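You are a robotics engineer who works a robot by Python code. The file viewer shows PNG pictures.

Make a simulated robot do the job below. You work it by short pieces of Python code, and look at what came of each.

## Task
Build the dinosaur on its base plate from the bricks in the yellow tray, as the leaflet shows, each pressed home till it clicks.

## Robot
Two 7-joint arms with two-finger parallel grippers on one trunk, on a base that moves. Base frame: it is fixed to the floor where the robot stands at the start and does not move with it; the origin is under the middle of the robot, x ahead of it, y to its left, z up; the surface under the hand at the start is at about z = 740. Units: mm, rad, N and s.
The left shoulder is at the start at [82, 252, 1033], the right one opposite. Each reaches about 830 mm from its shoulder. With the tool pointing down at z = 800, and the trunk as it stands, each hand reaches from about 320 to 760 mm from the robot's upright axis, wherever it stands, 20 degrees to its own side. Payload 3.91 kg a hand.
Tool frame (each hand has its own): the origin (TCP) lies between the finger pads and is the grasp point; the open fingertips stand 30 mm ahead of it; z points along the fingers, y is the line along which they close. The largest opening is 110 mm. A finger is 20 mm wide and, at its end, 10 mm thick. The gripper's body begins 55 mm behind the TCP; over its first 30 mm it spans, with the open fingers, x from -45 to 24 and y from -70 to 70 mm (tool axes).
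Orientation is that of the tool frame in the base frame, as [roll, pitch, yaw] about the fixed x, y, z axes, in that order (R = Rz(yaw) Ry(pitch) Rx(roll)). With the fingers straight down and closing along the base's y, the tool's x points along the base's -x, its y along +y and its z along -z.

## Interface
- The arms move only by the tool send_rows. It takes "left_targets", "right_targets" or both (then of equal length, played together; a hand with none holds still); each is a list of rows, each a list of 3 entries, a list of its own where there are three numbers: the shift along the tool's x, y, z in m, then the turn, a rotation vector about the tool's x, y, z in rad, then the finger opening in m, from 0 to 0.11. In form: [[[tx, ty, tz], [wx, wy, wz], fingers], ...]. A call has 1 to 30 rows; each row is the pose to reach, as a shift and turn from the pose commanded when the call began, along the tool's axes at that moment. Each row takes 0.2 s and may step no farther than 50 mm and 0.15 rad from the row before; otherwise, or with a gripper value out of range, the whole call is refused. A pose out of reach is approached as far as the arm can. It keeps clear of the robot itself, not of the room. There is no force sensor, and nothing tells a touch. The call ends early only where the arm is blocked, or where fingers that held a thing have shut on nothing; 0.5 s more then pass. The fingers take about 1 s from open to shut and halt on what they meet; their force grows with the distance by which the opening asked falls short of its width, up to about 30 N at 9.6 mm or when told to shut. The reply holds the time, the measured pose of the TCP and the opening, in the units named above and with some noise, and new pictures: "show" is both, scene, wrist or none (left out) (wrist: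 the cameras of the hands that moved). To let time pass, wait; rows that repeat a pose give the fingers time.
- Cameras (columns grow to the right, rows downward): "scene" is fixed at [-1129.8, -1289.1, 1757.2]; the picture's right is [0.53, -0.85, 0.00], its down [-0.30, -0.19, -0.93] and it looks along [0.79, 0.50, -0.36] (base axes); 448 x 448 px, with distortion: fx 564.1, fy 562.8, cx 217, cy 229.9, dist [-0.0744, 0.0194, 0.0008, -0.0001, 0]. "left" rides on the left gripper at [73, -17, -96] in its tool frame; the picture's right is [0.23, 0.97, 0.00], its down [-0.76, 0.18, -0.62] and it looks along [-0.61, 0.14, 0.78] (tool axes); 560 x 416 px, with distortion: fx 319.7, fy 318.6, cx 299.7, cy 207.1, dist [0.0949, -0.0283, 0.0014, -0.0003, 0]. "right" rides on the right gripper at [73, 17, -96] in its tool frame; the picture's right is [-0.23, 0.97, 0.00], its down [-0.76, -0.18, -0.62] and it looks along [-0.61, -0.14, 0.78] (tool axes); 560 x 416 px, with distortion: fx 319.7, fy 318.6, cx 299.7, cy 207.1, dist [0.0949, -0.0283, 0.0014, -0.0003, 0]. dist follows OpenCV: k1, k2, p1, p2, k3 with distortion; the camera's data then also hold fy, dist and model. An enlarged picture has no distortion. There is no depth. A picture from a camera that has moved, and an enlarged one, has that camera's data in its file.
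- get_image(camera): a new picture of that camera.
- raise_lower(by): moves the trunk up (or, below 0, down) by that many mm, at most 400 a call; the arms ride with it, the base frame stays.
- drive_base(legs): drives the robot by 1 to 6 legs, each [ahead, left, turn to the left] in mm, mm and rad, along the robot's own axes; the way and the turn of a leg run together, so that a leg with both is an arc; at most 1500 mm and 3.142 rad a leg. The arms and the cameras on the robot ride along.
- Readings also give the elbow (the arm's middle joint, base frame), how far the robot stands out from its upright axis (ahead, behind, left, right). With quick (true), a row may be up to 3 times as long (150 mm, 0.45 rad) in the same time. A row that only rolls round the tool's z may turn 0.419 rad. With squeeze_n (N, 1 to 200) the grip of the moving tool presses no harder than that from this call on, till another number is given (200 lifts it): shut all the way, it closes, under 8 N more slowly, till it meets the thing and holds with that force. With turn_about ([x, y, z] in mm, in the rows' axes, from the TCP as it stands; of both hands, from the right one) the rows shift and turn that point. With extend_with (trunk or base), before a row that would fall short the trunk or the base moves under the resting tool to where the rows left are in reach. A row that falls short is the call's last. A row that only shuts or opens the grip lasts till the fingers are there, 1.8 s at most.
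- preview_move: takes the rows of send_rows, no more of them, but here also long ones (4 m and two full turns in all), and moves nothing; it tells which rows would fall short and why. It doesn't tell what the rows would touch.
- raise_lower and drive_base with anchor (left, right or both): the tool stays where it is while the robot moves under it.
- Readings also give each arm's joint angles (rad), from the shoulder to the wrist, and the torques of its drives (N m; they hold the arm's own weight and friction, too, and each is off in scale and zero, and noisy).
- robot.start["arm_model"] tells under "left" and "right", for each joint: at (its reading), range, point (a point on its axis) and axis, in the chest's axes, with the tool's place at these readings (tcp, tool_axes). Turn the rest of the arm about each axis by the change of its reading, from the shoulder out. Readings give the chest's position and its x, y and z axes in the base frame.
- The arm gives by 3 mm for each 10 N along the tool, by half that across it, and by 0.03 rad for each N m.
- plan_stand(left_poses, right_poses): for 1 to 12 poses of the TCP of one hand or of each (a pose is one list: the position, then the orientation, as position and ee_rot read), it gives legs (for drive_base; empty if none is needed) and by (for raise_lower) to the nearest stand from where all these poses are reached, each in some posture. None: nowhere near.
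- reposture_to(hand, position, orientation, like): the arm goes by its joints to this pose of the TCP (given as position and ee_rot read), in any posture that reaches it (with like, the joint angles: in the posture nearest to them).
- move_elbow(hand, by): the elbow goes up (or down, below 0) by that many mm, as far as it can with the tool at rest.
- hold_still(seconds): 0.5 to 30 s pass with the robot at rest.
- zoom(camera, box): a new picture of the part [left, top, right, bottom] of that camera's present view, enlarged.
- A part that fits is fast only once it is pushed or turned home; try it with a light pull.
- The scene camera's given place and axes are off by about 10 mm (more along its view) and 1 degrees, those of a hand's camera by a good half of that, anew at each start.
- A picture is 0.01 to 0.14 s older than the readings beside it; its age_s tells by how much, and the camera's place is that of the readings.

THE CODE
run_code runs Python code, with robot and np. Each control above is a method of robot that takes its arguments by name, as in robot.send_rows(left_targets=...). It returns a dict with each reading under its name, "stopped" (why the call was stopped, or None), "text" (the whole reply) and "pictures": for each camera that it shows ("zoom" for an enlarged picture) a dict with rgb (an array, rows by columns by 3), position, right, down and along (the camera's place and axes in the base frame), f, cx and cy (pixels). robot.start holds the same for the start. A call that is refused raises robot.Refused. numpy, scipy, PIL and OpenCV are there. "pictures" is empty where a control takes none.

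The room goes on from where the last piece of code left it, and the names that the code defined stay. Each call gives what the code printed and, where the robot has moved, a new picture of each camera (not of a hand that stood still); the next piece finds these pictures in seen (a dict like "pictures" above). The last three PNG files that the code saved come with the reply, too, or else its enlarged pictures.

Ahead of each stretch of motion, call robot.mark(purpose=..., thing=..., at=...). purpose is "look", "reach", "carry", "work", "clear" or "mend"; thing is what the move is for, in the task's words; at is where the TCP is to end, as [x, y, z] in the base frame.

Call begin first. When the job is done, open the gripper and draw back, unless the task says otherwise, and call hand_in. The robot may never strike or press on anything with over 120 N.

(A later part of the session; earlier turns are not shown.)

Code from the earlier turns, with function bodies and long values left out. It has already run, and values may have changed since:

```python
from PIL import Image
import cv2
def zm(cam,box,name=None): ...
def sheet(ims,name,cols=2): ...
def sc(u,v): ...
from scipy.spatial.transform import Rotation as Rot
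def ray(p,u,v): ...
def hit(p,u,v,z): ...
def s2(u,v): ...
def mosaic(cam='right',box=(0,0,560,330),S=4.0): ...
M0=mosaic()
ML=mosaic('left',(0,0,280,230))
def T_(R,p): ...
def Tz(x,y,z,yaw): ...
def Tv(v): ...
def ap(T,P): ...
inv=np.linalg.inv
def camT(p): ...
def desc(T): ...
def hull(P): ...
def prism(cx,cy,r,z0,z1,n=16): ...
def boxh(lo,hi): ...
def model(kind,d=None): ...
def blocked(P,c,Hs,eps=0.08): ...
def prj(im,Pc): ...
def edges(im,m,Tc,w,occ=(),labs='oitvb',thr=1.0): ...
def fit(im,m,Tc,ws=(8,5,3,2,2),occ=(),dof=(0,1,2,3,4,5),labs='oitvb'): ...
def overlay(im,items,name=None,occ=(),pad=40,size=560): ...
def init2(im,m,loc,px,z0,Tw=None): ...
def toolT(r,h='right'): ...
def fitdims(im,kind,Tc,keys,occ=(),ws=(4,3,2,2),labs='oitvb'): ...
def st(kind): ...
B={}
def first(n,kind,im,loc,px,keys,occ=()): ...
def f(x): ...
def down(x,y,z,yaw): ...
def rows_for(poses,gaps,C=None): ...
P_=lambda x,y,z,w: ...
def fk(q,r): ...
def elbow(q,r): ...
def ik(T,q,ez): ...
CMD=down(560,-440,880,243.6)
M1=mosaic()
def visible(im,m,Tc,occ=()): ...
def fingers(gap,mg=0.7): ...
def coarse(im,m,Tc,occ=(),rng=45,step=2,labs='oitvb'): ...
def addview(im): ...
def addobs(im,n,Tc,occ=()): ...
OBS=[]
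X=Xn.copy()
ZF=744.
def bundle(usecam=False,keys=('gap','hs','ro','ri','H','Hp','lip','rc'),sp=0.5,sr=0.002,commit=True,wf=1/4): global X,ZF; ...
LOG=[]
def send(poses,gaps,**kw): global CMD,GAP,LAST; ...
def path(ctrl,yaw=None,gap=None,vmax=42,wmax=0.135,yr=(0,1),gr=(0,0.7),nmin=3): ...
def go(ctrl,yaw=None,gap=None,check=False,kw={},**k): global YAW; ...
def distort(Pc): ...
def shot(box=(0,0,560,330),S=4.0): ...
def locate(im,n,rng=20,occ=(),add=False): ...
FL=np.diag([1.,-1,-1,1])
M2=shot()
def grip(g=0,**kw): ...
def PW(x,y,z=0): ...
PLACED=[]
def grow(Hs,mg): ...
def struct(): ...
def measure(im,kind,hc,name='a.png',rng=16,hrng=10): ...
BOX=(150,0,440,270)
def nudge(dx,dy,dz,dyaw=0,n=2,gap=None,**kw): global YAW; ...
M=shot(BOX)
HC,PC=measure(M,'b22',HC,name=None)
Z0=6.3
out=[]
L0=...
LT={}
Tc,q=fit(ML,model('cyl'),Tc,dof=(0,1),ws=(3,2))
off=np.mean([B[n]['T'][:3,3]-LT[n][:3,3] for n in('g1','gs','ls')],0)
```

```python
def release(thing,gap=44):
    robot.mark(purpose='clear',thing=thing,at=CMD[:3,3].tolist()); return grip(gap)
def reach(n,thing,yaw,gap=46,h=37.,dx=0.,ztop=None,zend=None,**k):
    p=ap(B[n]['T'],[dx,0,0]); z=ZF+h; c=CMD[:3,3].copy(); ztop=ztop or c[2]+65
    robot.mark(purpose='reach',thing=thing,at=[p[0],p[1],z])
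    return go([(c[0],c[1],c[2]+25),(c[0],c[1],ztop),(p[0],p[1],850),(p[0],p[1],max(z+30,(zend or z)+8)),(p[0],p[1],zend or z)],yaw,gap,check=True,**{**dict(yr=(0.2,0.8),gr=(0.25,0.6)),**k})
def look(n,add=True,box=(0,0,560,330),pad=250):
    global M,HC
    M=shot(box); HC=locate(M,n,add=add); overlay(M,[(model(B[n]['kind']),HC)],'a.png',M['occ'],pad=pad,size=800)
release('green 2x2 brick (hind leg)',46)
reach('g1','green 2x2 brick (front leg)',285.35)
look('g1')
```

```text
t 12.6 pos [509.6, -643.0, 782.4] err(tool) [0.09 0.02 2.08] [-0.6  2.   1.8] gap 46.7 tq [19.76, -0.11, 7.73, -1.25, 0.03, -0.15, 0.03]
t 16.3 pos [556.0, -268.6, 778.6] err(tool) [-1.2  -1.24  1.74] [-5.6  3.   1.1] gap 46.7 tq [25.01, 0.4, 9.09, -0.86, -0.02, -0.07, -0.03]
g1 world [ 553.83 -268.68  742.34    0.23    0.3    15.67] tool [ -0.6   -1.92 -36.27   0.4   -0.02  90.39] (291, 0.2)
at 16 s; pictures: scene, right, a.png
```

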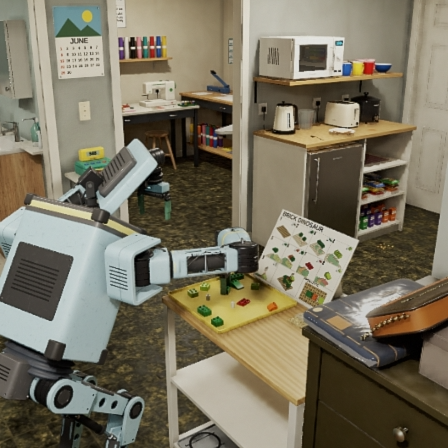

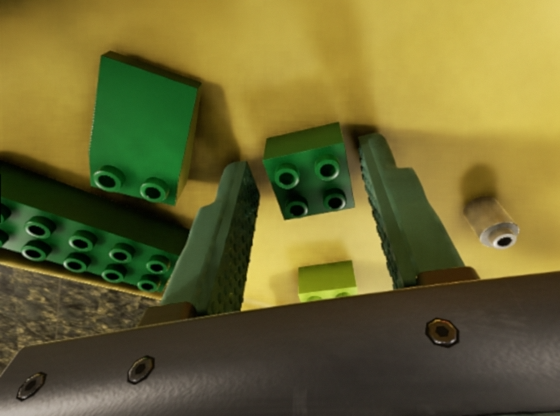

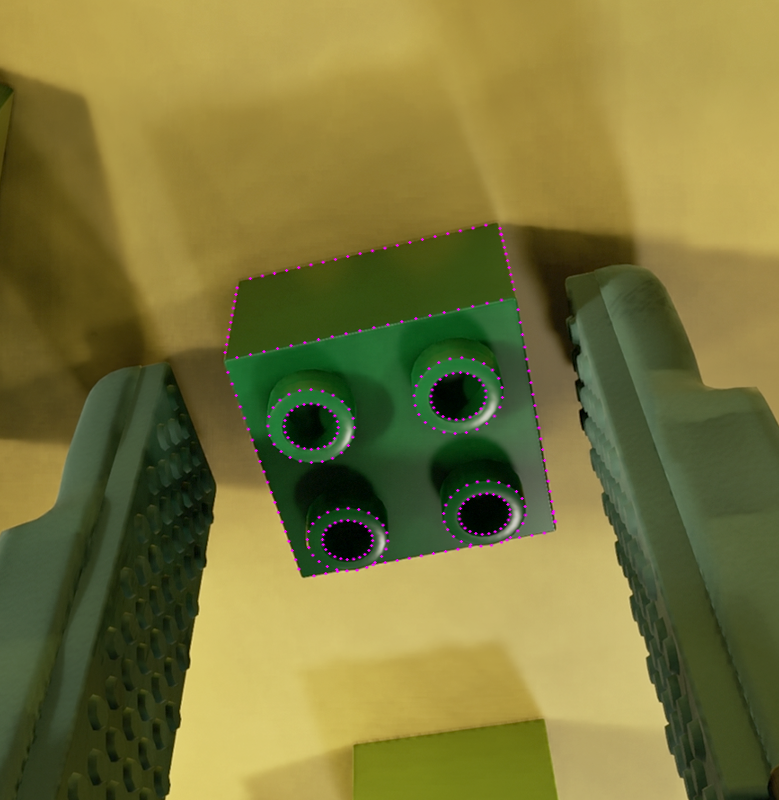

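```python
M4=M; out=[]
for n in('gs','g6','w2','l2'):
    Tc=locate(M4,n,add=n in('gs','g6')); out.append(overlay(M4,[(model(B[n]['kind']),Tc)],occ=M4['occ'],size=500))
sheet(out,'a.png')
bundle(True,commit=False,keys=()); bundle(keys=())
print(inv(toolT(M4['r']))@camT(M4))
for C,r in LOG:
    Tf=fk(r['right_joint angles'],r); print((toolT(r)[:3,3]-C[:3,3]).round(1),(Tf[:3,3]-C[:3,3]).round(1),r['chest position'],r['robot x, y, heading'],r['left_position'])
```

```text
gs world [ 618.73 -283.27  742.04    0.16   -0.13   72.71] tool [ 30.58  56.85 -36.33  -0.02  -0.44 147.43] (269, 0.27)
g6 world [ 663.65 -233.61  741.87    0.1     0.23  -28.38] tool [ -5.48 113.27 -36.08   0.44   0.12  46.33] (388, 0.31)
w2 world [ 468.43 -243.91  742.12   -0.      0.     -0.1 ] tool [-47.01 -77.76 -36.78   0.25  -0.26  74.61] (78, 0.25)
l2 world [ 537.73 -185.    741.79   -0.16    0.55   13.88] tool [-85.57   4.63 -36.53   0.02   0.24  88.59] (83, 0.1)
cost 571.1363923298546 X [ 72.853  14.111 -89.931] [0.072 0.004 0.226] zf 743.976506679368 {}
[[ 1.938 -0.223 -0.279  0.674  0.52  -0.65 ]
 [-0.301  0.009  0.17  -0.015 -1.225  0.939]
 [ 0.565 -1.109  0.236  0.149 -0.355  0.503]
 [-0.525 -0.563  0.149  0.268  0.132  0.558]
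 [-0.533 -0.52  -0.272  0.2    1.589  0.397]]
fing [ 2.876  0.282  7.959  3.738  1.194 -3.966  0.699  2.73 ]
g1 [ 553.06 -270.34  743.98    0.      0.     15.45]
g2 [ 560.24 -441.97  743.98    0.      0.    -26.57]
g6 [ 662.87 -235.76  743.98    0.      0.    -28.51]
gs [ 617.9  -285.16  743.98    0.      0.     72.57]
ls [ 654.53 -347.66  743.98    0.      0.   -157.48]
or [ 527.54 -486.61  743.98    0.      0.    -45.6 ]
plate [ 502.08 -658.33  739.18    0.      0.   -110.21]
red [ 514.93 -372.95  743.98    0.      0.     -4.59]
w1 [ 466.48 -355.15  743.98    0.      0.     -0.41]
cost 567.5910684642771 X [ 72.562  14.595 -89.865] [0.213 0.081 0.195] zf 743.217696774349 {}
[[ 0.578 -0.243  0.263 -1.549 -0.899 -1.611]
 [-0.168 -0.094  0.016 -1.461 -0.481  0.826]
 [-0.609  0.776  0.307  1.732 -1.261 -1.222]
 [-0.41  -0.248  0.296 -0.898  0.21  -0.103]
 [ 1.142 -0.169 -0.868  2.116  2.84   2.557]]
fing [-0.884 -1.156  4.327  2.719 -1.037 -3.187 -1.383  4.096]
g1 [ 554.43 -269.85  743.22    0.      0.     15.55]
g2 [ 561.87 -441.53  743.22    0.      0.    -26.49]
g6 [ 664.18 -235.08  743.22    0.      0.    -28.41]
gs [ 619.3  -284.56  743.22    0.      0.     72.66]
ls [ 656.03 -347.04  743.22    0.      0.   -157.39]
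or [ 529.24 -486.22  743.22    0.      0.    -45.5 ]
plate [ 503.96 -657.95  738.59    0.      0.   -110.12]
red [ 516.44 -372.56  743.22    0.      0.     -4.51]
w1 [ 467.95 -354.82  743.22    0.      0.     -0.24]
[[ -0.23   -0.762  -0.605  74.407]
 [  0.973  -0.178  -0.145  17.994]
 [  0.003  -0.622   0.783 -95.578]
 [  0.      0.      0.      1.   ]]
[ 0.3 -1.1  1.1] [-0.3 -0.5 -0.6] [65.1, -0.1, 1043.9] [1.4, -0.4, 0.004] [429.8, -38.4, 1084.9]
[ 0.4 -0.9  1.1] [ 0.1  0.5 -0.6] [65.1, -0.1, 1043.9] [1.4, -0.4, 0.004] [429.8, -38.4, 1084.9]
[-0.4  0.6  0.1] [ 0.8  1.2 -1.4] [65.1, -0.1, 1044.0] [1.4, -0.4, 0.004] [429.9, -38.3, 1084.9]
[-0.5  0.9 -0.8] [-0.1  0.4 -1.4] [65.1, -0.1, 1044.0] [1.4, -0.4, 0.004] [429.8, -38.4, 1084.9]
[-0.9  1.5  5.4] [0.8 0.8 5.3] [64.3, 1.4, 1044.9] [1.4, -0.4, 0.004] [429.0, -37.5, 1084.0]
[-0.2 -0.2 -2.2] [ 2.2  0.2 -1.5] [65.8, -0.0, 1045.1] [1.4, -0.4, 0.004] [430.0, -37.8, 1084.7]
[-0.1 -0.1 -2.1] [ 2.   0.3 -1.5] [65.7, 0.1, 1045.1] [1.4, -0.4, 0.004] [430.0, -37.8, 1084.7]
[ 0.9  1.5 -1.7] [ 0.6 -0.2 -0.6] [65.0, -0.6, 1044.6] [1.4, -0.4, 0.004] [430.0, -37.9, 1084.6]
at 16 s; pictures: a.png
```

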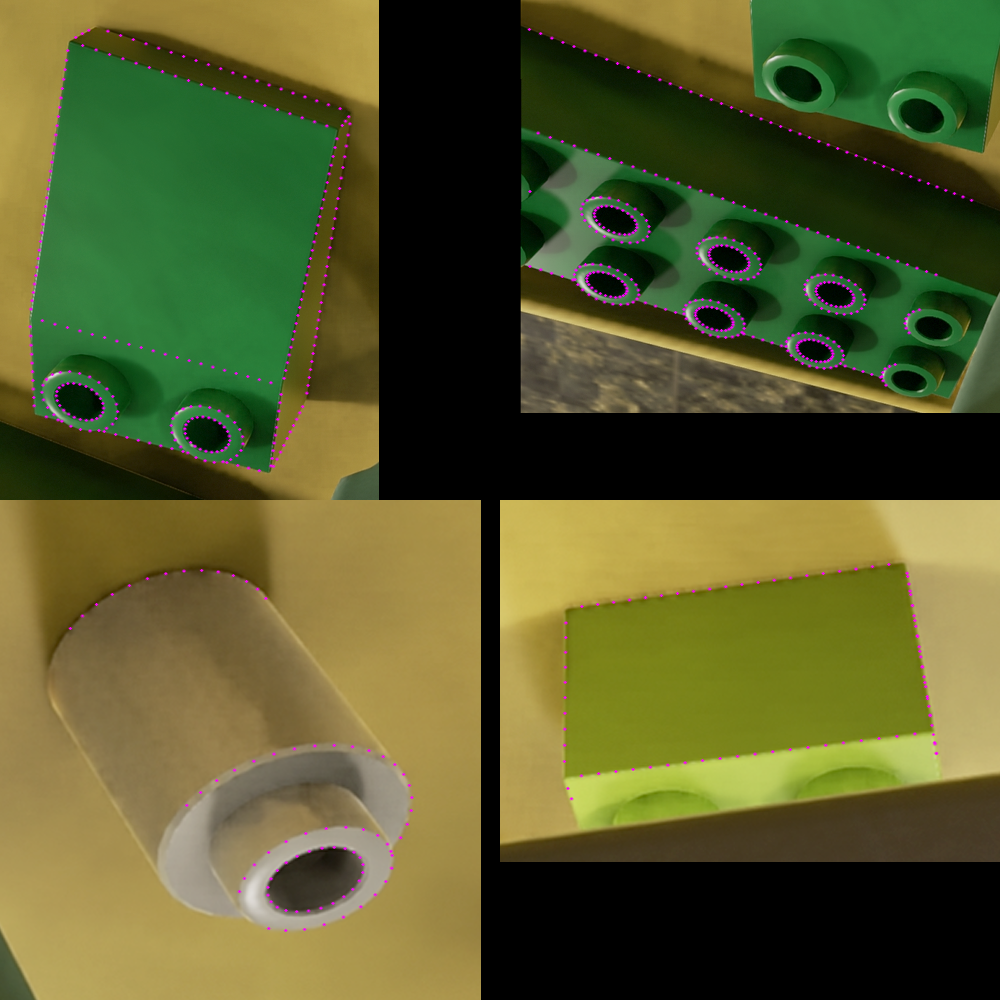

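```python
def canon(hc,kind):
    """turn a symmetric brick's frame so that it runs along the tool's x"""
    w=desc(FL@X@hc)[5]
    if kind=='cyl': return hc@Tz(0,0,0,-w)
    stp={'b22':90,'b26':180,'p23':180}.get(kind)
    return hc@Tz(0,0,0,-stp*round(w/stp)) if stp else hc
def carry(n,thing,tgt,yaw,clear=9.5,ztop=None,zlift=845,**k):
    global HC,PC,M,CUR
    kind=B[n]['kind']; HC=canon(HC,kind); h=X@HC; h[1,3]=-0.3; CUR=dict(n=n,kind=kind,thing=thing,T=Tz(*tgt))
    if kind!='cyl':
        w=desc(FL@h)[5]; h=h@Tz(0,0,0,180*round(w/180)-w)
    HC=inv(X)@h
    p=PW(*tgt[:3])-down(0,0,0,yaw)[:3,:3]@h[:3,3]; c=CMD[:3,3].copy(); ztop=ztop or p[2]+60
    robot.mark(purpose='carry',thing=thing,at=p.tolist())
    go([(c[0],c[1],c[2]+25),(c[0],c[1],zlift),(p[0],p[1],ztop),(p[0],p[1],p[2]+clear+20),(p[0],p[1],p[2]+clear)],yaw,check=True,**{**dict(yr=(0.2,0.85),vmax=38),**k})
    see()
def see(name='a.png',**k):
    global HC,PC,M,ERR
    M=shot(BOX); HC,PC=measure(M,CUR['kind'],HC,name,**k); b=inv(PC)@HC
    ERR=np.r_[b[:3,3]-CUR['T'][:3,3],np.degrees(Rot.from_matrix(b[:3,:3]@CUR['T'][:3,:3].T).as_rotvec())]; print('   OFF SEAT',ERR.round(2),' tcp in plate',(inv(PC)@inv(X))[:3,3].round(2))
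grip(0)
carry('g1','green 2x2 brick (front leg)',(48,0,Z0,0),250.05)
```

```text
t 17.1 pos [556.1, -268.7, 778.6] err(tool) [-1.07 -1.31  1.74] [-5.6  3.   1.1] gap 31.0 tq [25.36, 0.2, 9.13, -0.33, 0.03, -0.15, 0.0]
t 21.4 pos [486.9, -702.8, 791.4] err(tool) [-0.52  0.29 -0.84] [ 0.6  1.  -1. ] gap 31.0 tq [18.16, 0.8, 6.75, -1.41, 0.01, -0.08, 0.03]
held(tool) [ -0.79   0.3  -36.06   0.29   0.32   0.15] (270, 0.26) | plate(world) [ 505.41 -658.27  739.55   -0.07    0.04 -110.15] (640, 0.22)
   brick in plate frame [47.42 -1.74 15.81  0.4   0.23  0.4 ]
   OFF SEAT [-0.58 -1.74  9.51  0.39  0.23  0.4 ]  tcp in plate [48.15 -2.1  51.88]
at 21 s; pictures: scene, right, a.png
```

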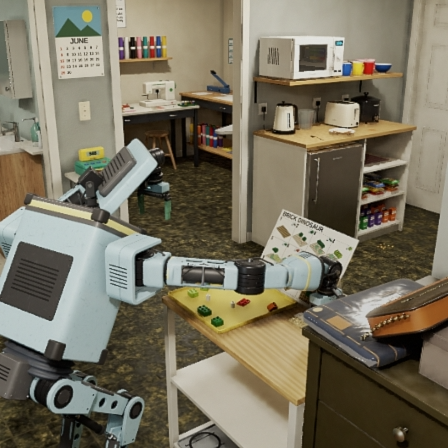

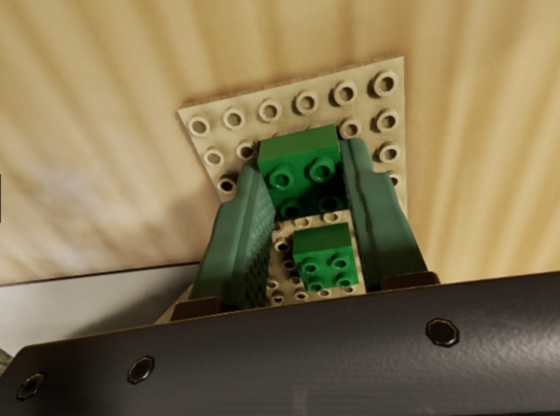

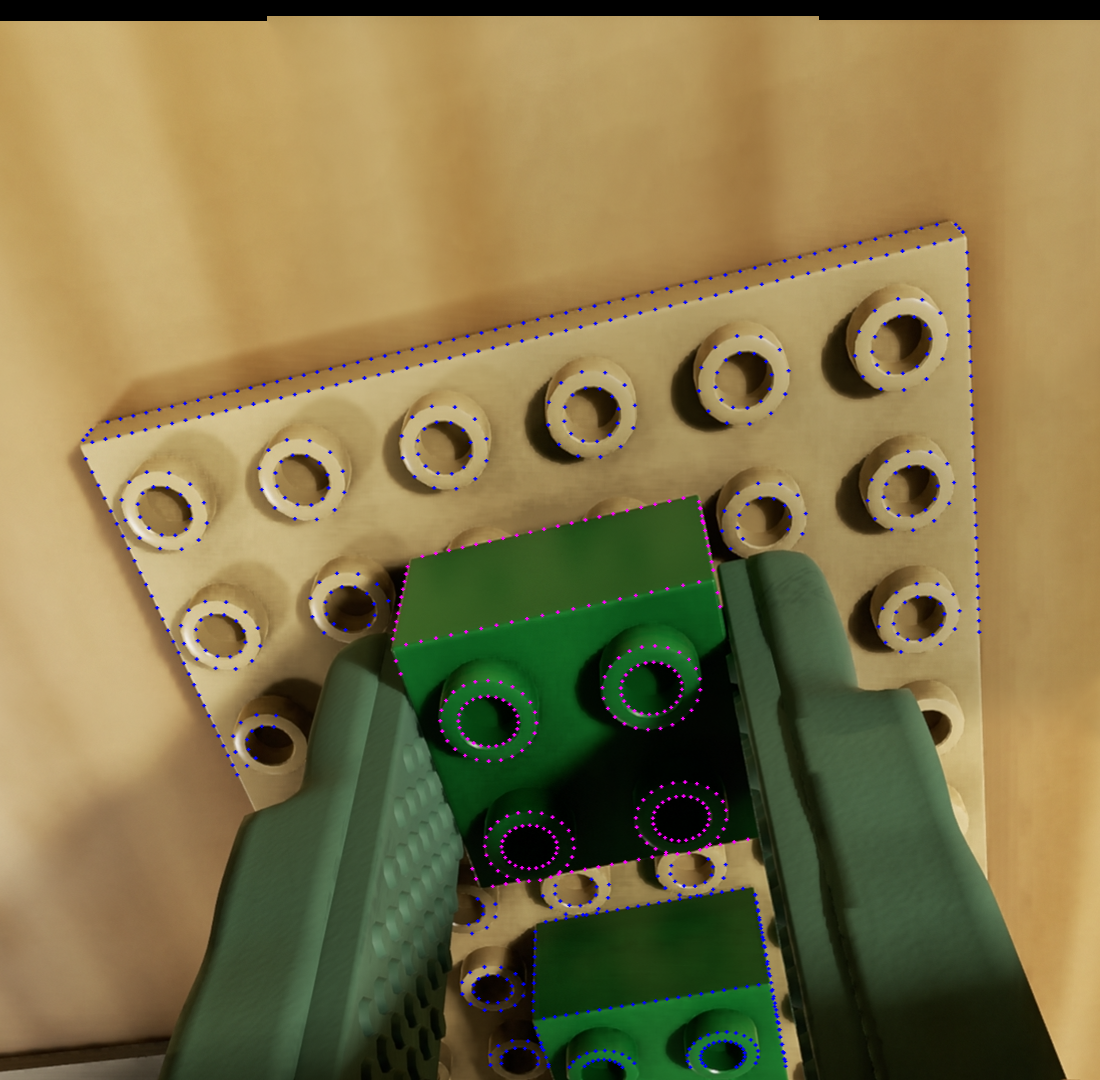

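```python
def align(z=4.8):
    nudge(-ERR[0],-ERR[1],min(0,z-ERR[2]),-ERR[5] if CUR['kind']!='cyl' else 0); see(); return np.hypot(*ERR[:2])<0.6
def press(over=7.5,n=4):
    global OVER
    robot.mark(purpose='work',thing=CUR['thing']+': press home',at=(CMD[:3,3]-[0,0,ERR[2]]).tolist())
    nudge(-ERR[0]*.7,-ERR[1]*.7,-ERR[2]-over,n=n); OVER=over; see('b.png'); return abs(ERR[2])<0.5
def pull(p=2.7):
    robot.mark(purpose='work',thing=CUR['thing']+': light pull to check',at=(CMD[:3,3]+[0,0,OVER]).tolist())
    nudge(0,0,OVER+p,n=2); see('c.png')
if align():
    if press(): pull()
```

```text
t 22.1 pos [488.7, -705.0, 784.1] err(tool) [ 0.34 -0.42  1.74] [1.6 2.  4. ] gap 31.0 tq [18.13, 1.09, 6.7, -1.19, 0.04, -0.04, 0.0]
held(tool) [ -0.8    0.3  -36.08   0.29   0.31   0.16] (269, 0.27) | plate(world) [ 505.9  -659.38  737.15    0.     -0.02 -110.3 ] (544, 0.19)
   brick in plate frame [48.03  0.06 10.85  0.38  0.21 -0.12]
   OFF SEAT [ 0.03  0.06  4.55  0.38  0.21 -0.12]  tcp in plate [48.77 -0.3  46.94]
t 23.1 pos [488.4, -704.1, 780.7] err(tool) [-0.37  0.13 -6.91] [3.6 2.  3. ] gap 31.0 tq [10.05, -0.56, 4.01, -0.67, 0.28, 0.35, 0.01]
held(tool) [ -0.78   0.28 -36.06   0.23   0.26   0.18] (269, 0.25) | plate(world) [ 505.38 -658.53  738.4     0.01    0.05 -110.14] (504, 0.18)
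   brick in plate frame [47.92  0.16  6.29  0.42  0.09 -0.2 ]
   OFF SEAT [-0.08  0.16 -0.01  0.42  0.09 -0.2 ]  tcp in plate [48.59 -0.24 42.34]
t 23.9 pos [488.7, -702.8, 783.5] err(tool) [-1.69  0.3   0.49] [1.6 2.  3. ] gap 31.0 tq [18.24, 0.39, 6.73, -1.74, 0.02, -0.06, 0.02]
held(tool) [ -0.77   0.29 -36.04   0.25   0.26   0.17] (270, 0.26) | plate(world) [ 504.97 -658.97  741.27   -0.06    0.1  -110.14] (381, 0.45)
   brick in plate frame [46.05  0.16  6.26  0.41  0.04 -0.21]
   OFF SEAT [-1.95  0.16 -0.04  0.41  0.04 -0.21]  tcp in plate [46.68 -0.23 42.3 ]
at 24 s; pictures: scene, right, a.png, b.png, c.png
```

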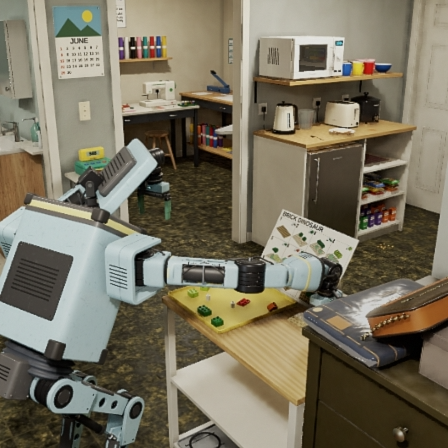

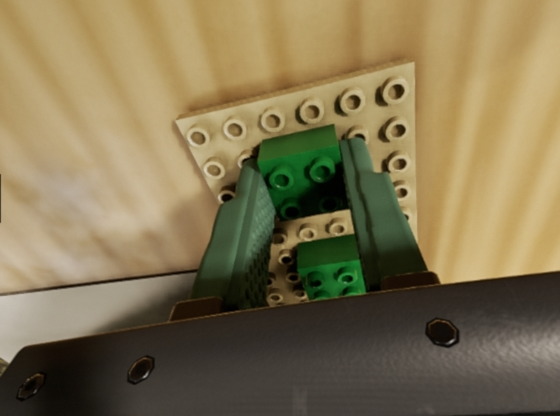

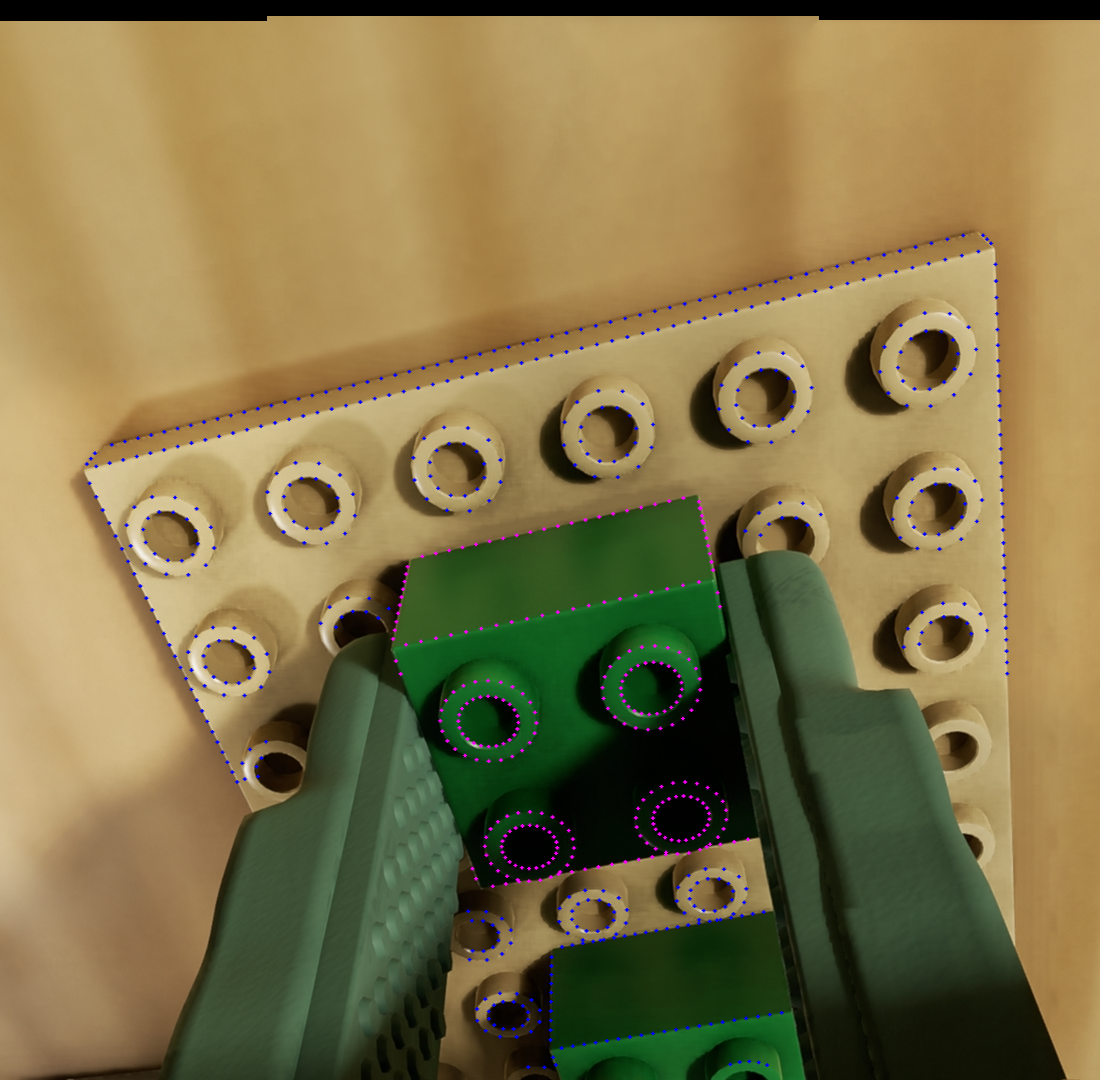

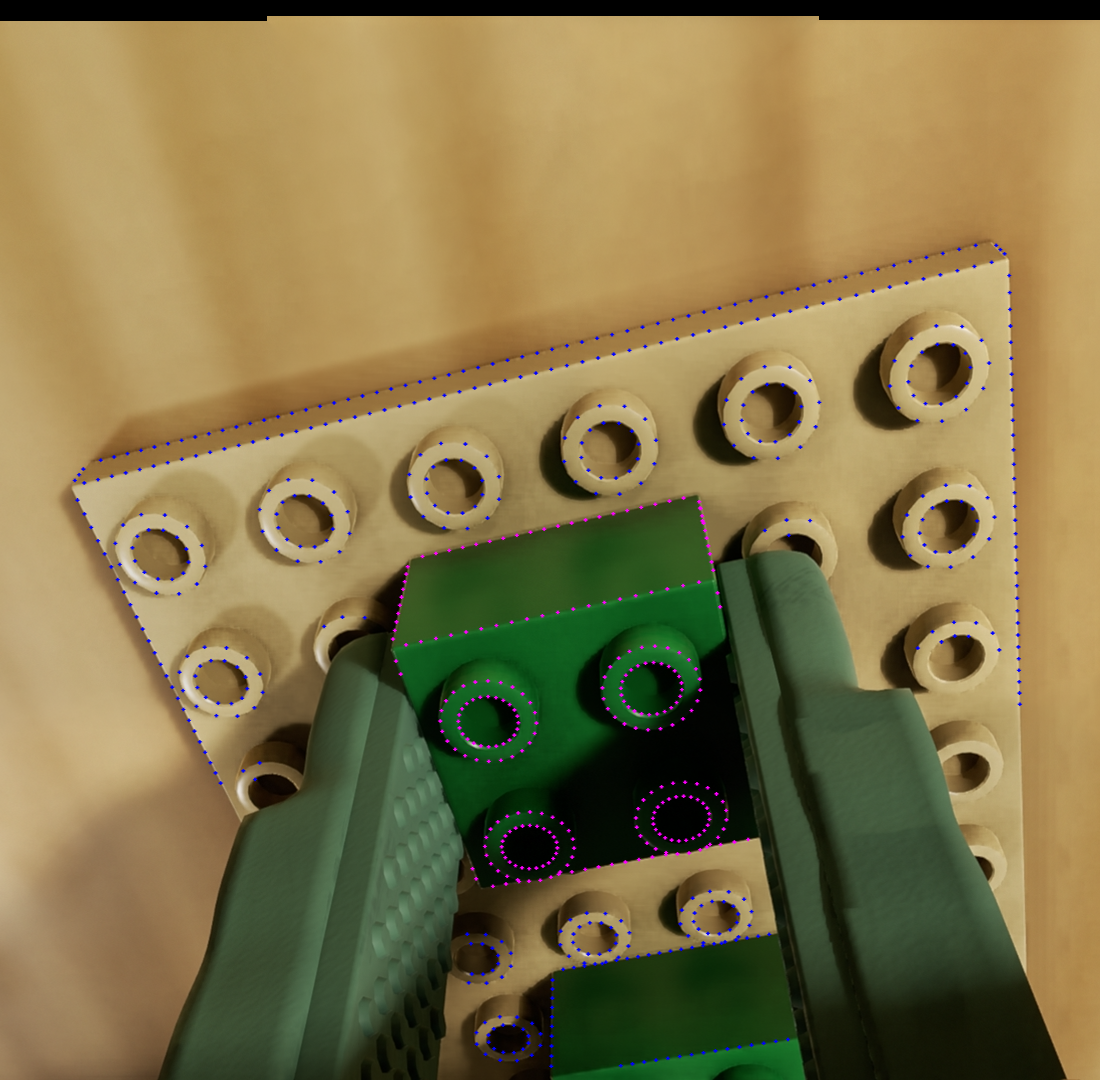

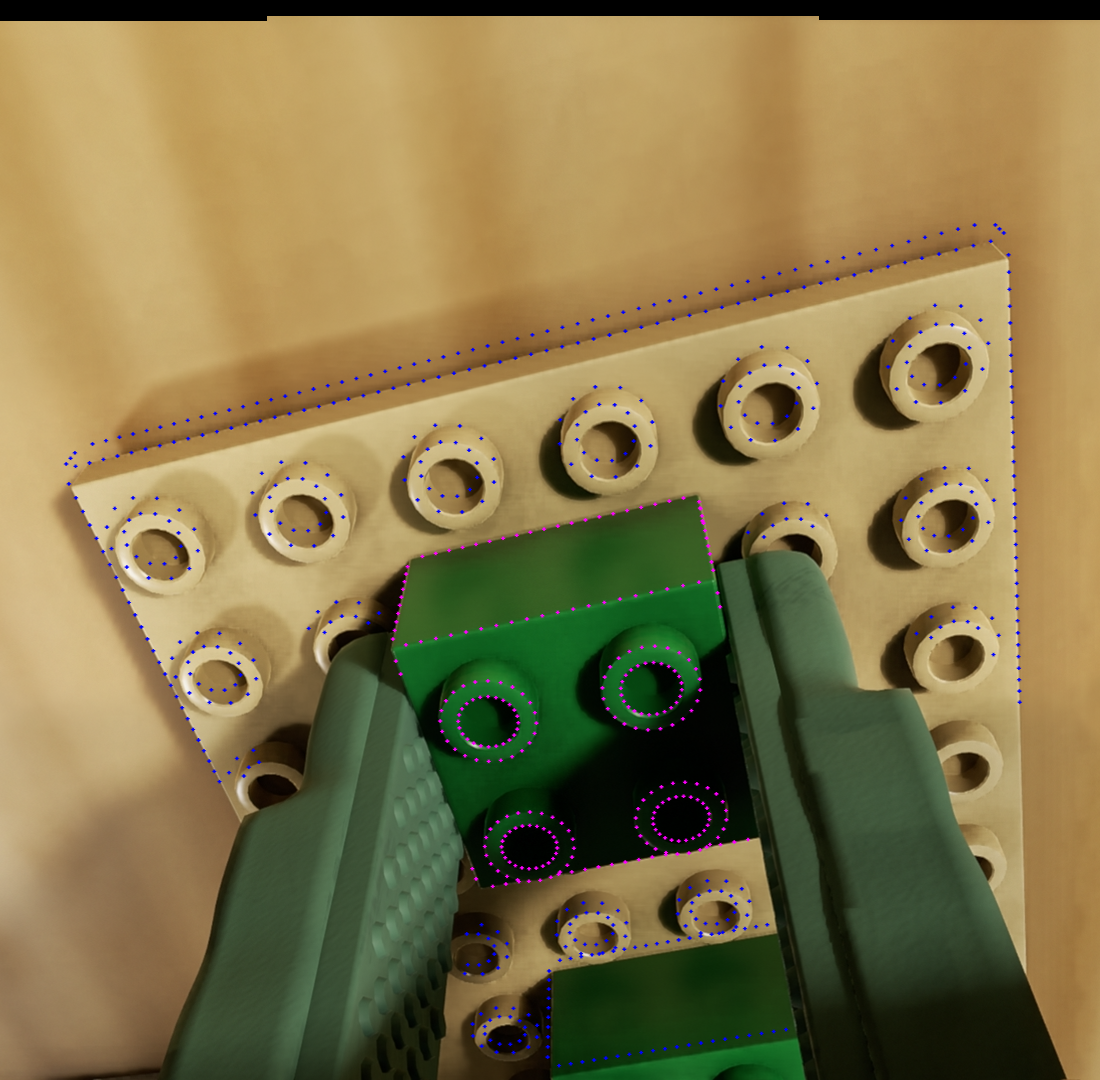

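```python
nudge(0,0,-3.1,n=2)
see()
import os,glob
print(sorted(os.listdir('.'))[-30:])
```

```text
t 24.7 pos [489.8, -702.7, 780.7] err(tool) [-2.17 -0.7   0.19] [1.6 2.  3. ] gap 31.0 tq [18.46, 1.32, 6.82, -1.46, 0.02, -0.06, 0.06]
held(tool) [ -0.77   0.28 -36.03   0.24   0.25   0.17] (271, 0.25) | plate(world) [ 506.73 -657.11  738.4    -0.04    0.04 -110.16] (503, 0.18)
   brick in plate frame [47.93  0.16  6.3   0.37  0.09 -0.2 ]
   OFF SEAT [-0.07  0.16  0.    0.37  0.09 -0.2 ]  tcp in plate [48.59 -0.22 42.33]
['.link', '.mark', '.new', '.shown', 'a.png', 'b.png', 'c.png', 'now.json', 'pics', 'printed.txt']
at 25 s; pictures: scene, a.png
```

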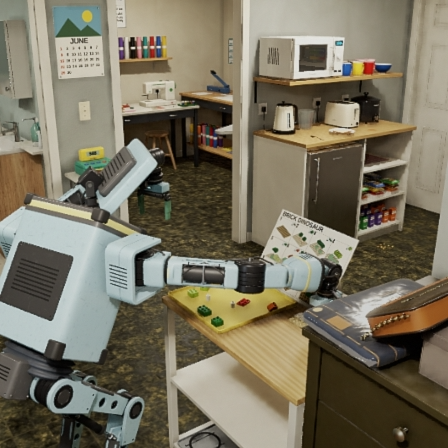

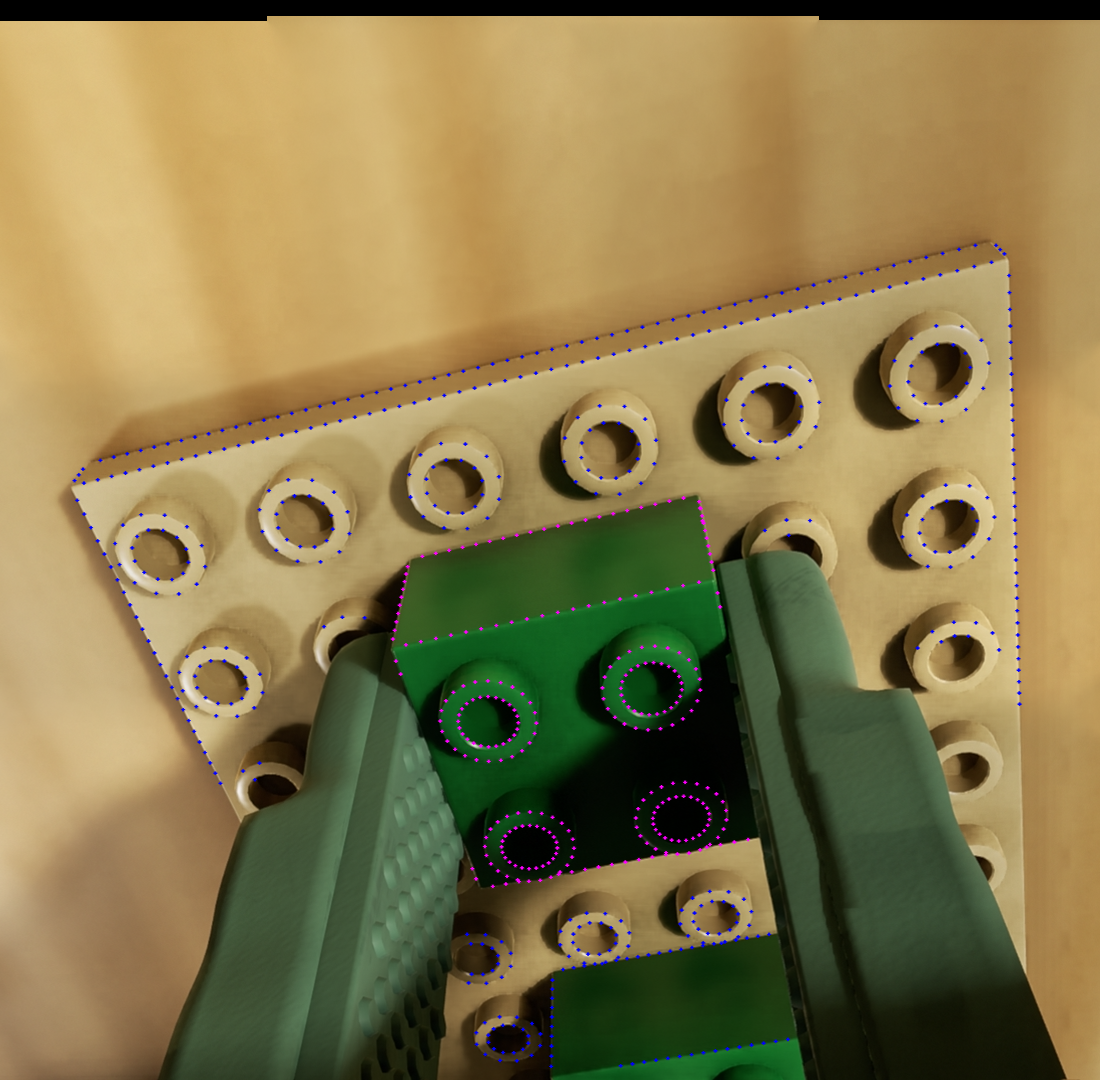

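```python
fs=sorted(glob.glob('pics/*.png')); print([f for f in fs if 150<=int(os.path.basename(f).split('_')[0])<=178])
```

```text
['pics/150_zoom.png', 'pics/151_zoom.png', 'pics/152_zoom.png', 'pics/153_left.png', 'pics/153_right.png', 'pics/153_scene.png', 'pics/155_zoom.png', 'pics/156_zoom.png', 'pics/157_zoom.png', 'pics/158_zoom.png', 'pics/159_zoom.png', 'pics/160_zoom.png', 'pics/161_zoom.png', 'pics/162_zoom.png', 'pics/163_zoom.png', 'pics/164_left.png', 'pics/164_right.png', 'pics/164_scene.png', 'pics/166_zoom.png', 'pics/167_zoom.png', 'pics/168_zoom.png', 'pics/169_zoom.png', 'pics/170_zoom.png', 'pics/171_zoom.png', 'pics/172_zoom.png', 'pics/173_zoom.png', 'pics/174_zoom.png', 'pics/175_left.png', 'pics/175_right.png', 'pics/175_scene.png']
at 25 s; pictures: none, as the robot has not moved
```

```python
ld=lambda f: np.array(Image.open('pics/'+f).convert('RGB'))
a,b=ld('164_right.png'),ld('175_right.png')
df=cv2.GaussianBlur(a.astype(np.float32)-b,(0,0),1.0); df=np.clip(128+6*(df-np.median(df)),0,255).astype(np.uint8)
sheet([a,b,df],'a.png')
# tray close-ups
sheet([cv2.resize(M0['rgb'][520:960,960:1400],None,fx=1.3,fy=1.3,interpolation=cv2.INTER_CUBIC),zm('scene',[258,294,286,322])['rgb'],M4['rgb'][760:1300,140:760],zm('scene',[206,318,230,342])['rgb']],'b.png')
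```

```text
at 25 s; pictures: a.png, b.png
```

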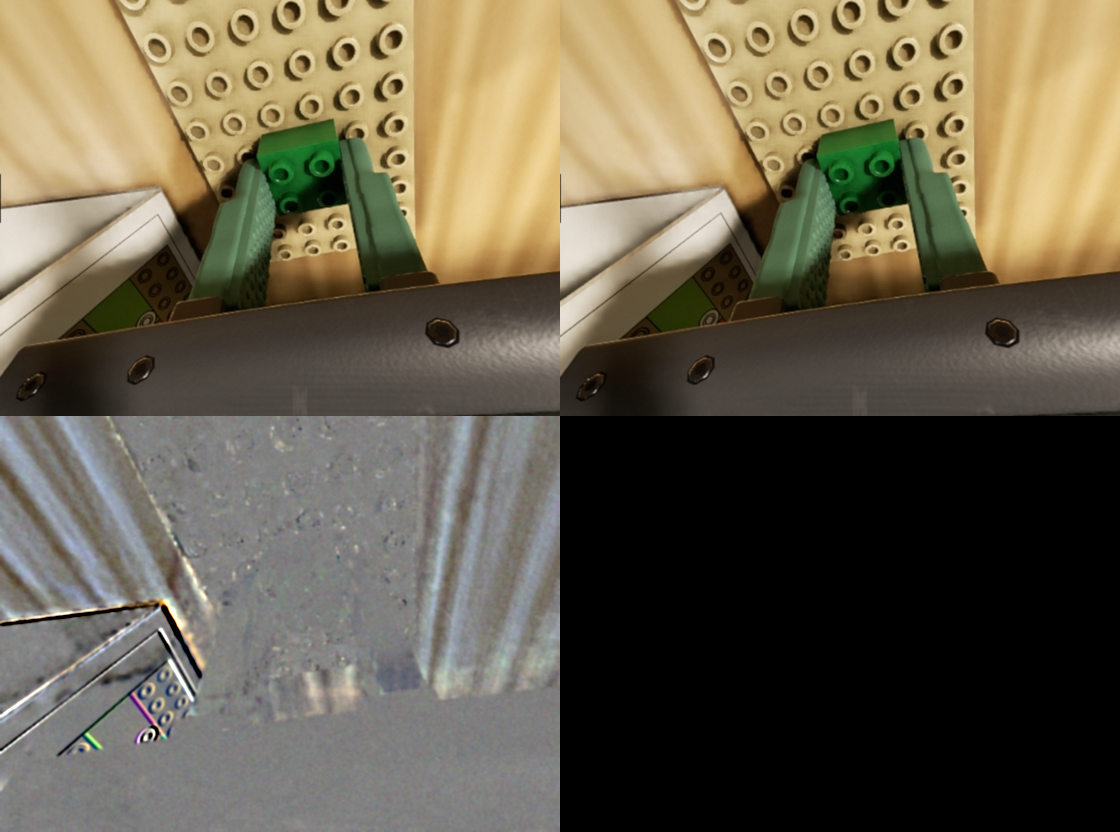

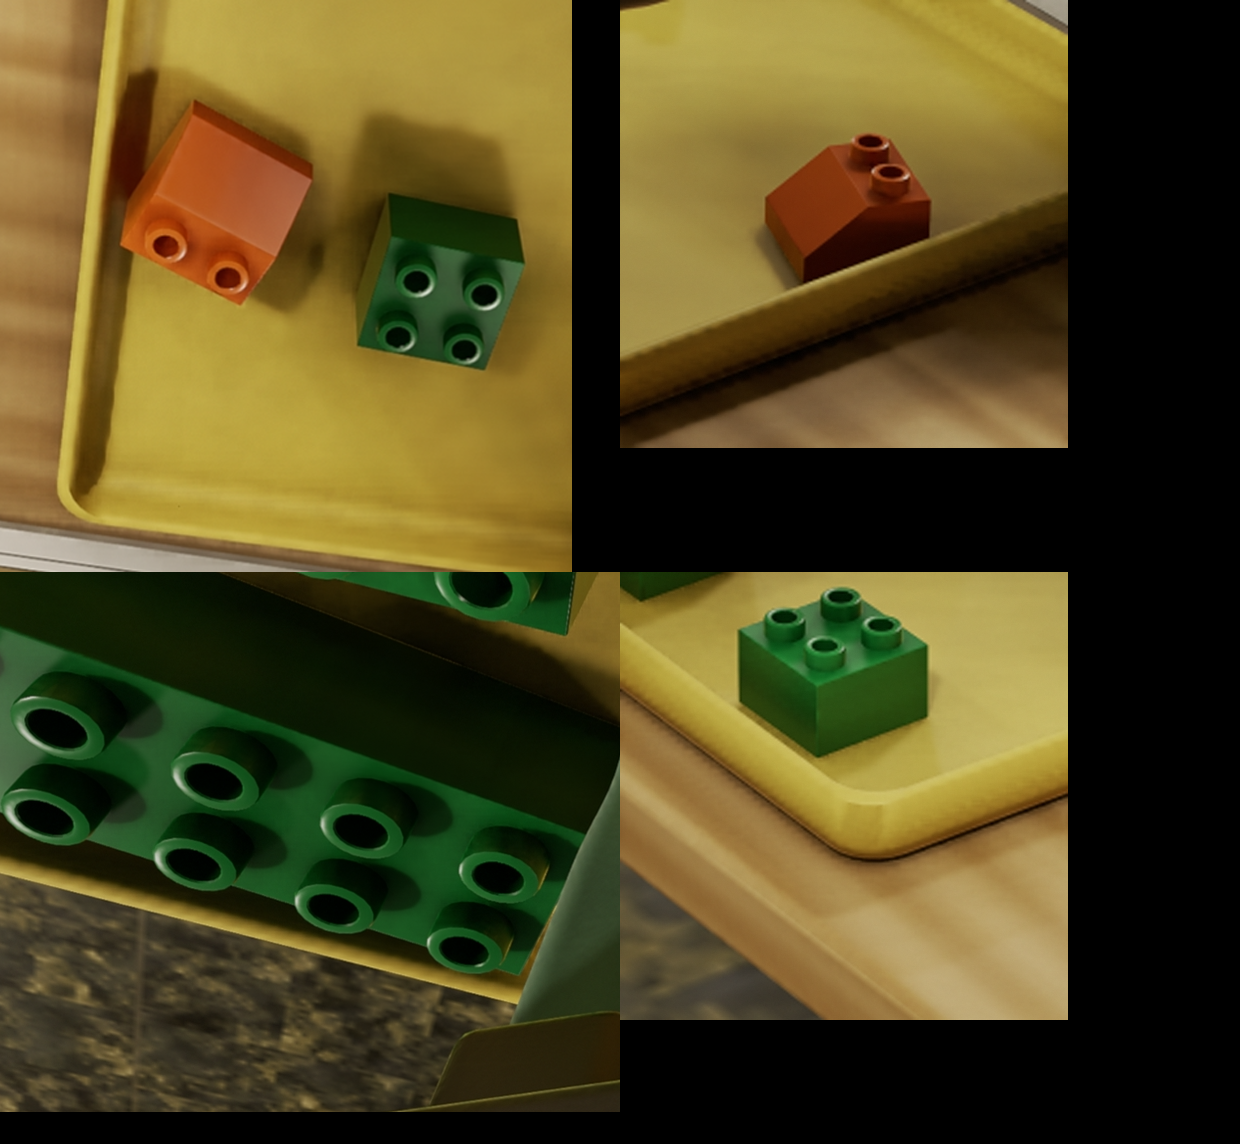

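```python
for im in (M0,M1,M2,M4): im['Tw']=toolT(im['r'])@X
def topview(im,Tf,z,xr,yr,s=5,Tw=None):
    Tw=im['Tw'] if Tw is None else Tw
    xs=np.arange(xr[0],xr[1],1/s); ys=np.arange(yr[1],yr[0],-1/s); G=np.stack(np.meshgrid(xs,ys),-1).reshape(-1,2)
    uv=prj(im,ap(inv(Tw)@Tf,np.c_[G,np.full(len(G),z)])).astype(np.float32).reshape(len(ys),len(xs),2)
    o=cv2.remap(im['rgb'],uv[...,0],uv[...,1],cv2.INTER_CUBIC); o=(255*(o/255.)**.75).astype(np.uint8)
    for x in range(int(np.ceil(xr[0]/10))*10,xr[1],10):
        for y in range(int(np.ceil(yr[0]/10))*10,yr[1],10):
            cv2.circle(o,(int((x-xr[0])*s),int((yr[1]-y)*s)),3 if x==0 and y==0 else 1,(0,0,255),-1)
    return o
def twfrom(im,n):
    o=[o for o in OBS if o['vi']==im['vi'] and o['n']==n][0]; T=im['Tw'].copy(); T[:3,3]+=B[n]['T'][:3,3]-(T@o['Tc'])[:3,3]; return T
p=desc(B['or']['T']); Tf=Tz(p[0],p[1],ZF,-20)
sheet([topview(im,Tf,11,(-30,130),(-45,110),3.5,twfrom(im,'g2')) for im in (M0,M1,M2)],'a.png')
sheet([topview(M0,B['or']['T'],11,(-50,50),(-50,50),5,twfrom(M0,'or')),topview(M4,B['g6']['T'],11,(-60,60),(-60,60),5,twfrom(M4,'g6')),topview(M0,B['g6']['T'],11,(-20,100),(-60,60),5)],'b.png')
```

```text
at 25 s; pictures: a.png, b.png
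```

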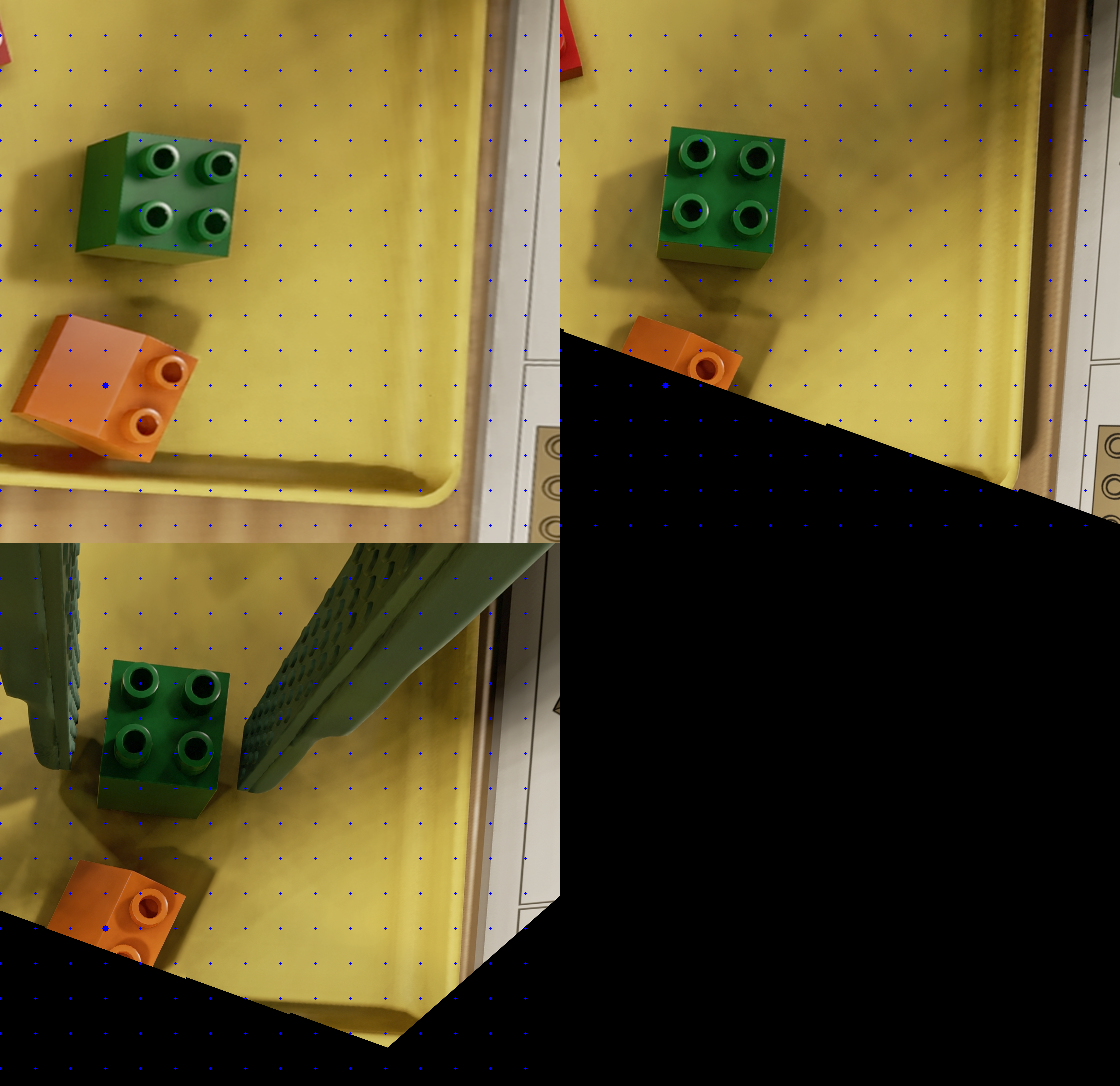

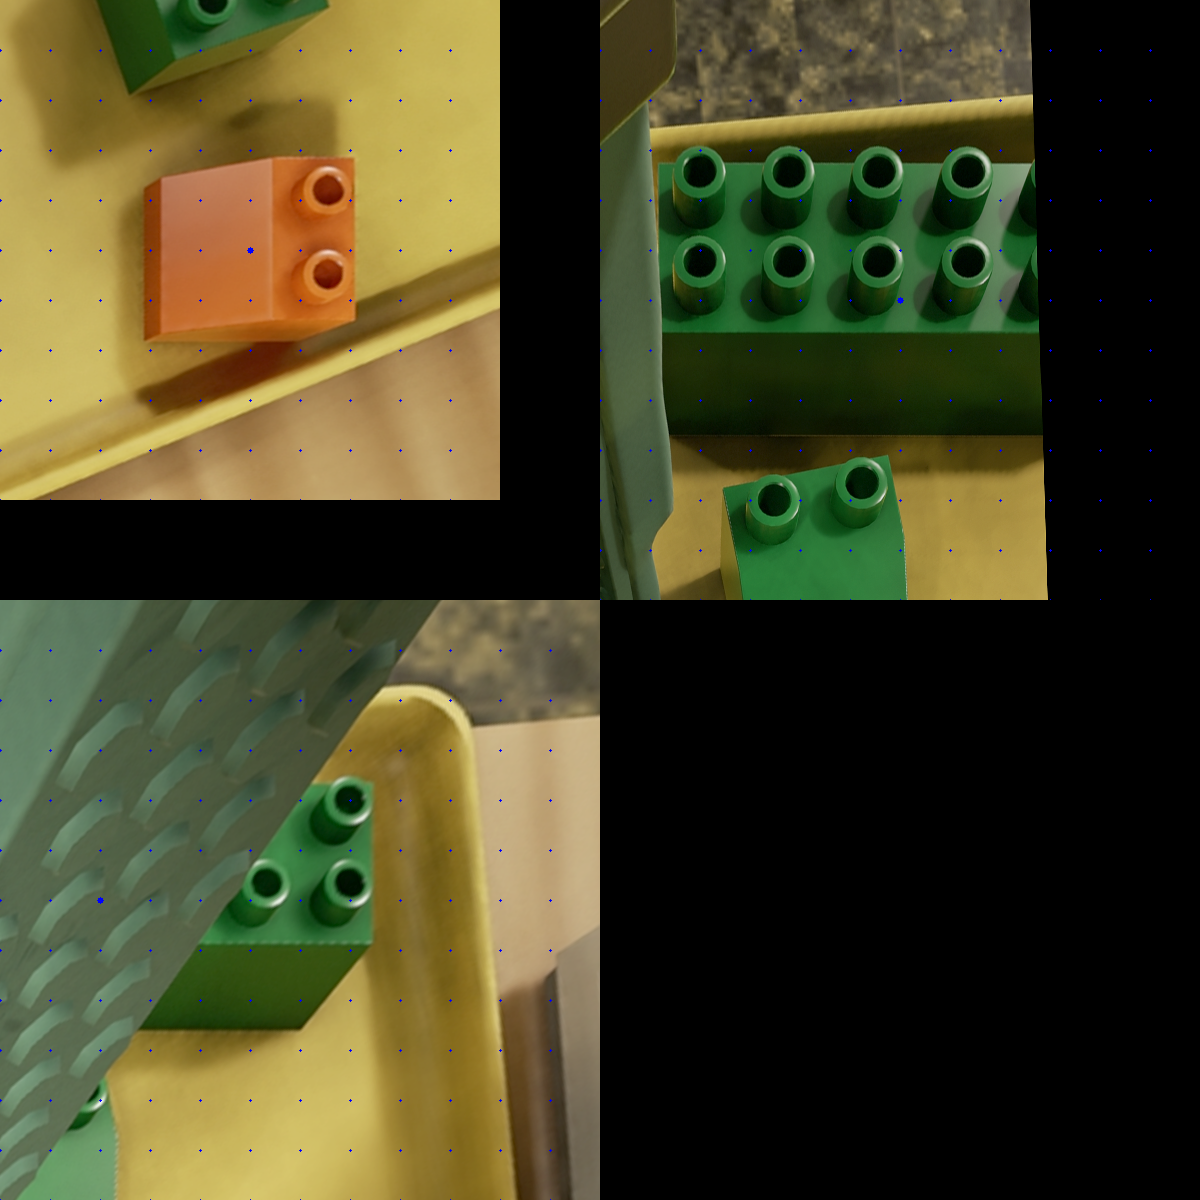

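```python
def done():
    PLACED.append((CUR['n'],CUR['kind'],CUR['T'])); p=desc(CMD@X@PC); print('plate by command',p)
    B['plate']['T']=Tz(p[0],p[1],738.6,p[5])
done()
release('green 2x2 brick (front leg)',41)
reach('g6','green 2x6 brick (body)',151.6,gap=41,h=35.5,zend=ZF+58)
look('g6',pad=150)
```

```text
plate by command [ 505.15 -658.75  738.69   -0.13    0.16 -109.99]
t 25.3 pos [489.7, -702.8, 780.8] err(tool) [-2.04 -0.64  0.09] [1.6 2.  3. ] gap 40.9 tq [18.4, 0.52, 6.65, -1.73, 0.06, -0.13, -0.02]
t 30.6 pos [663.3, -234.1, 801.2] err(tool) [1.24 0.44 0.02] [-0.6 -2.   1.9] gap 40.9 tq [30.73, 0.48, 7.84, -1.06, 0.01, -0.05, -0.03]
g6 world [ 663.68 -235.31  742.6    -0.14   -0.02  -28.48] tool [  -0.79    0.92  -58.61   -0.17    0.09 -179.97] (823, 0.4)
at 31 s; pictures: scene, right, a.png
```

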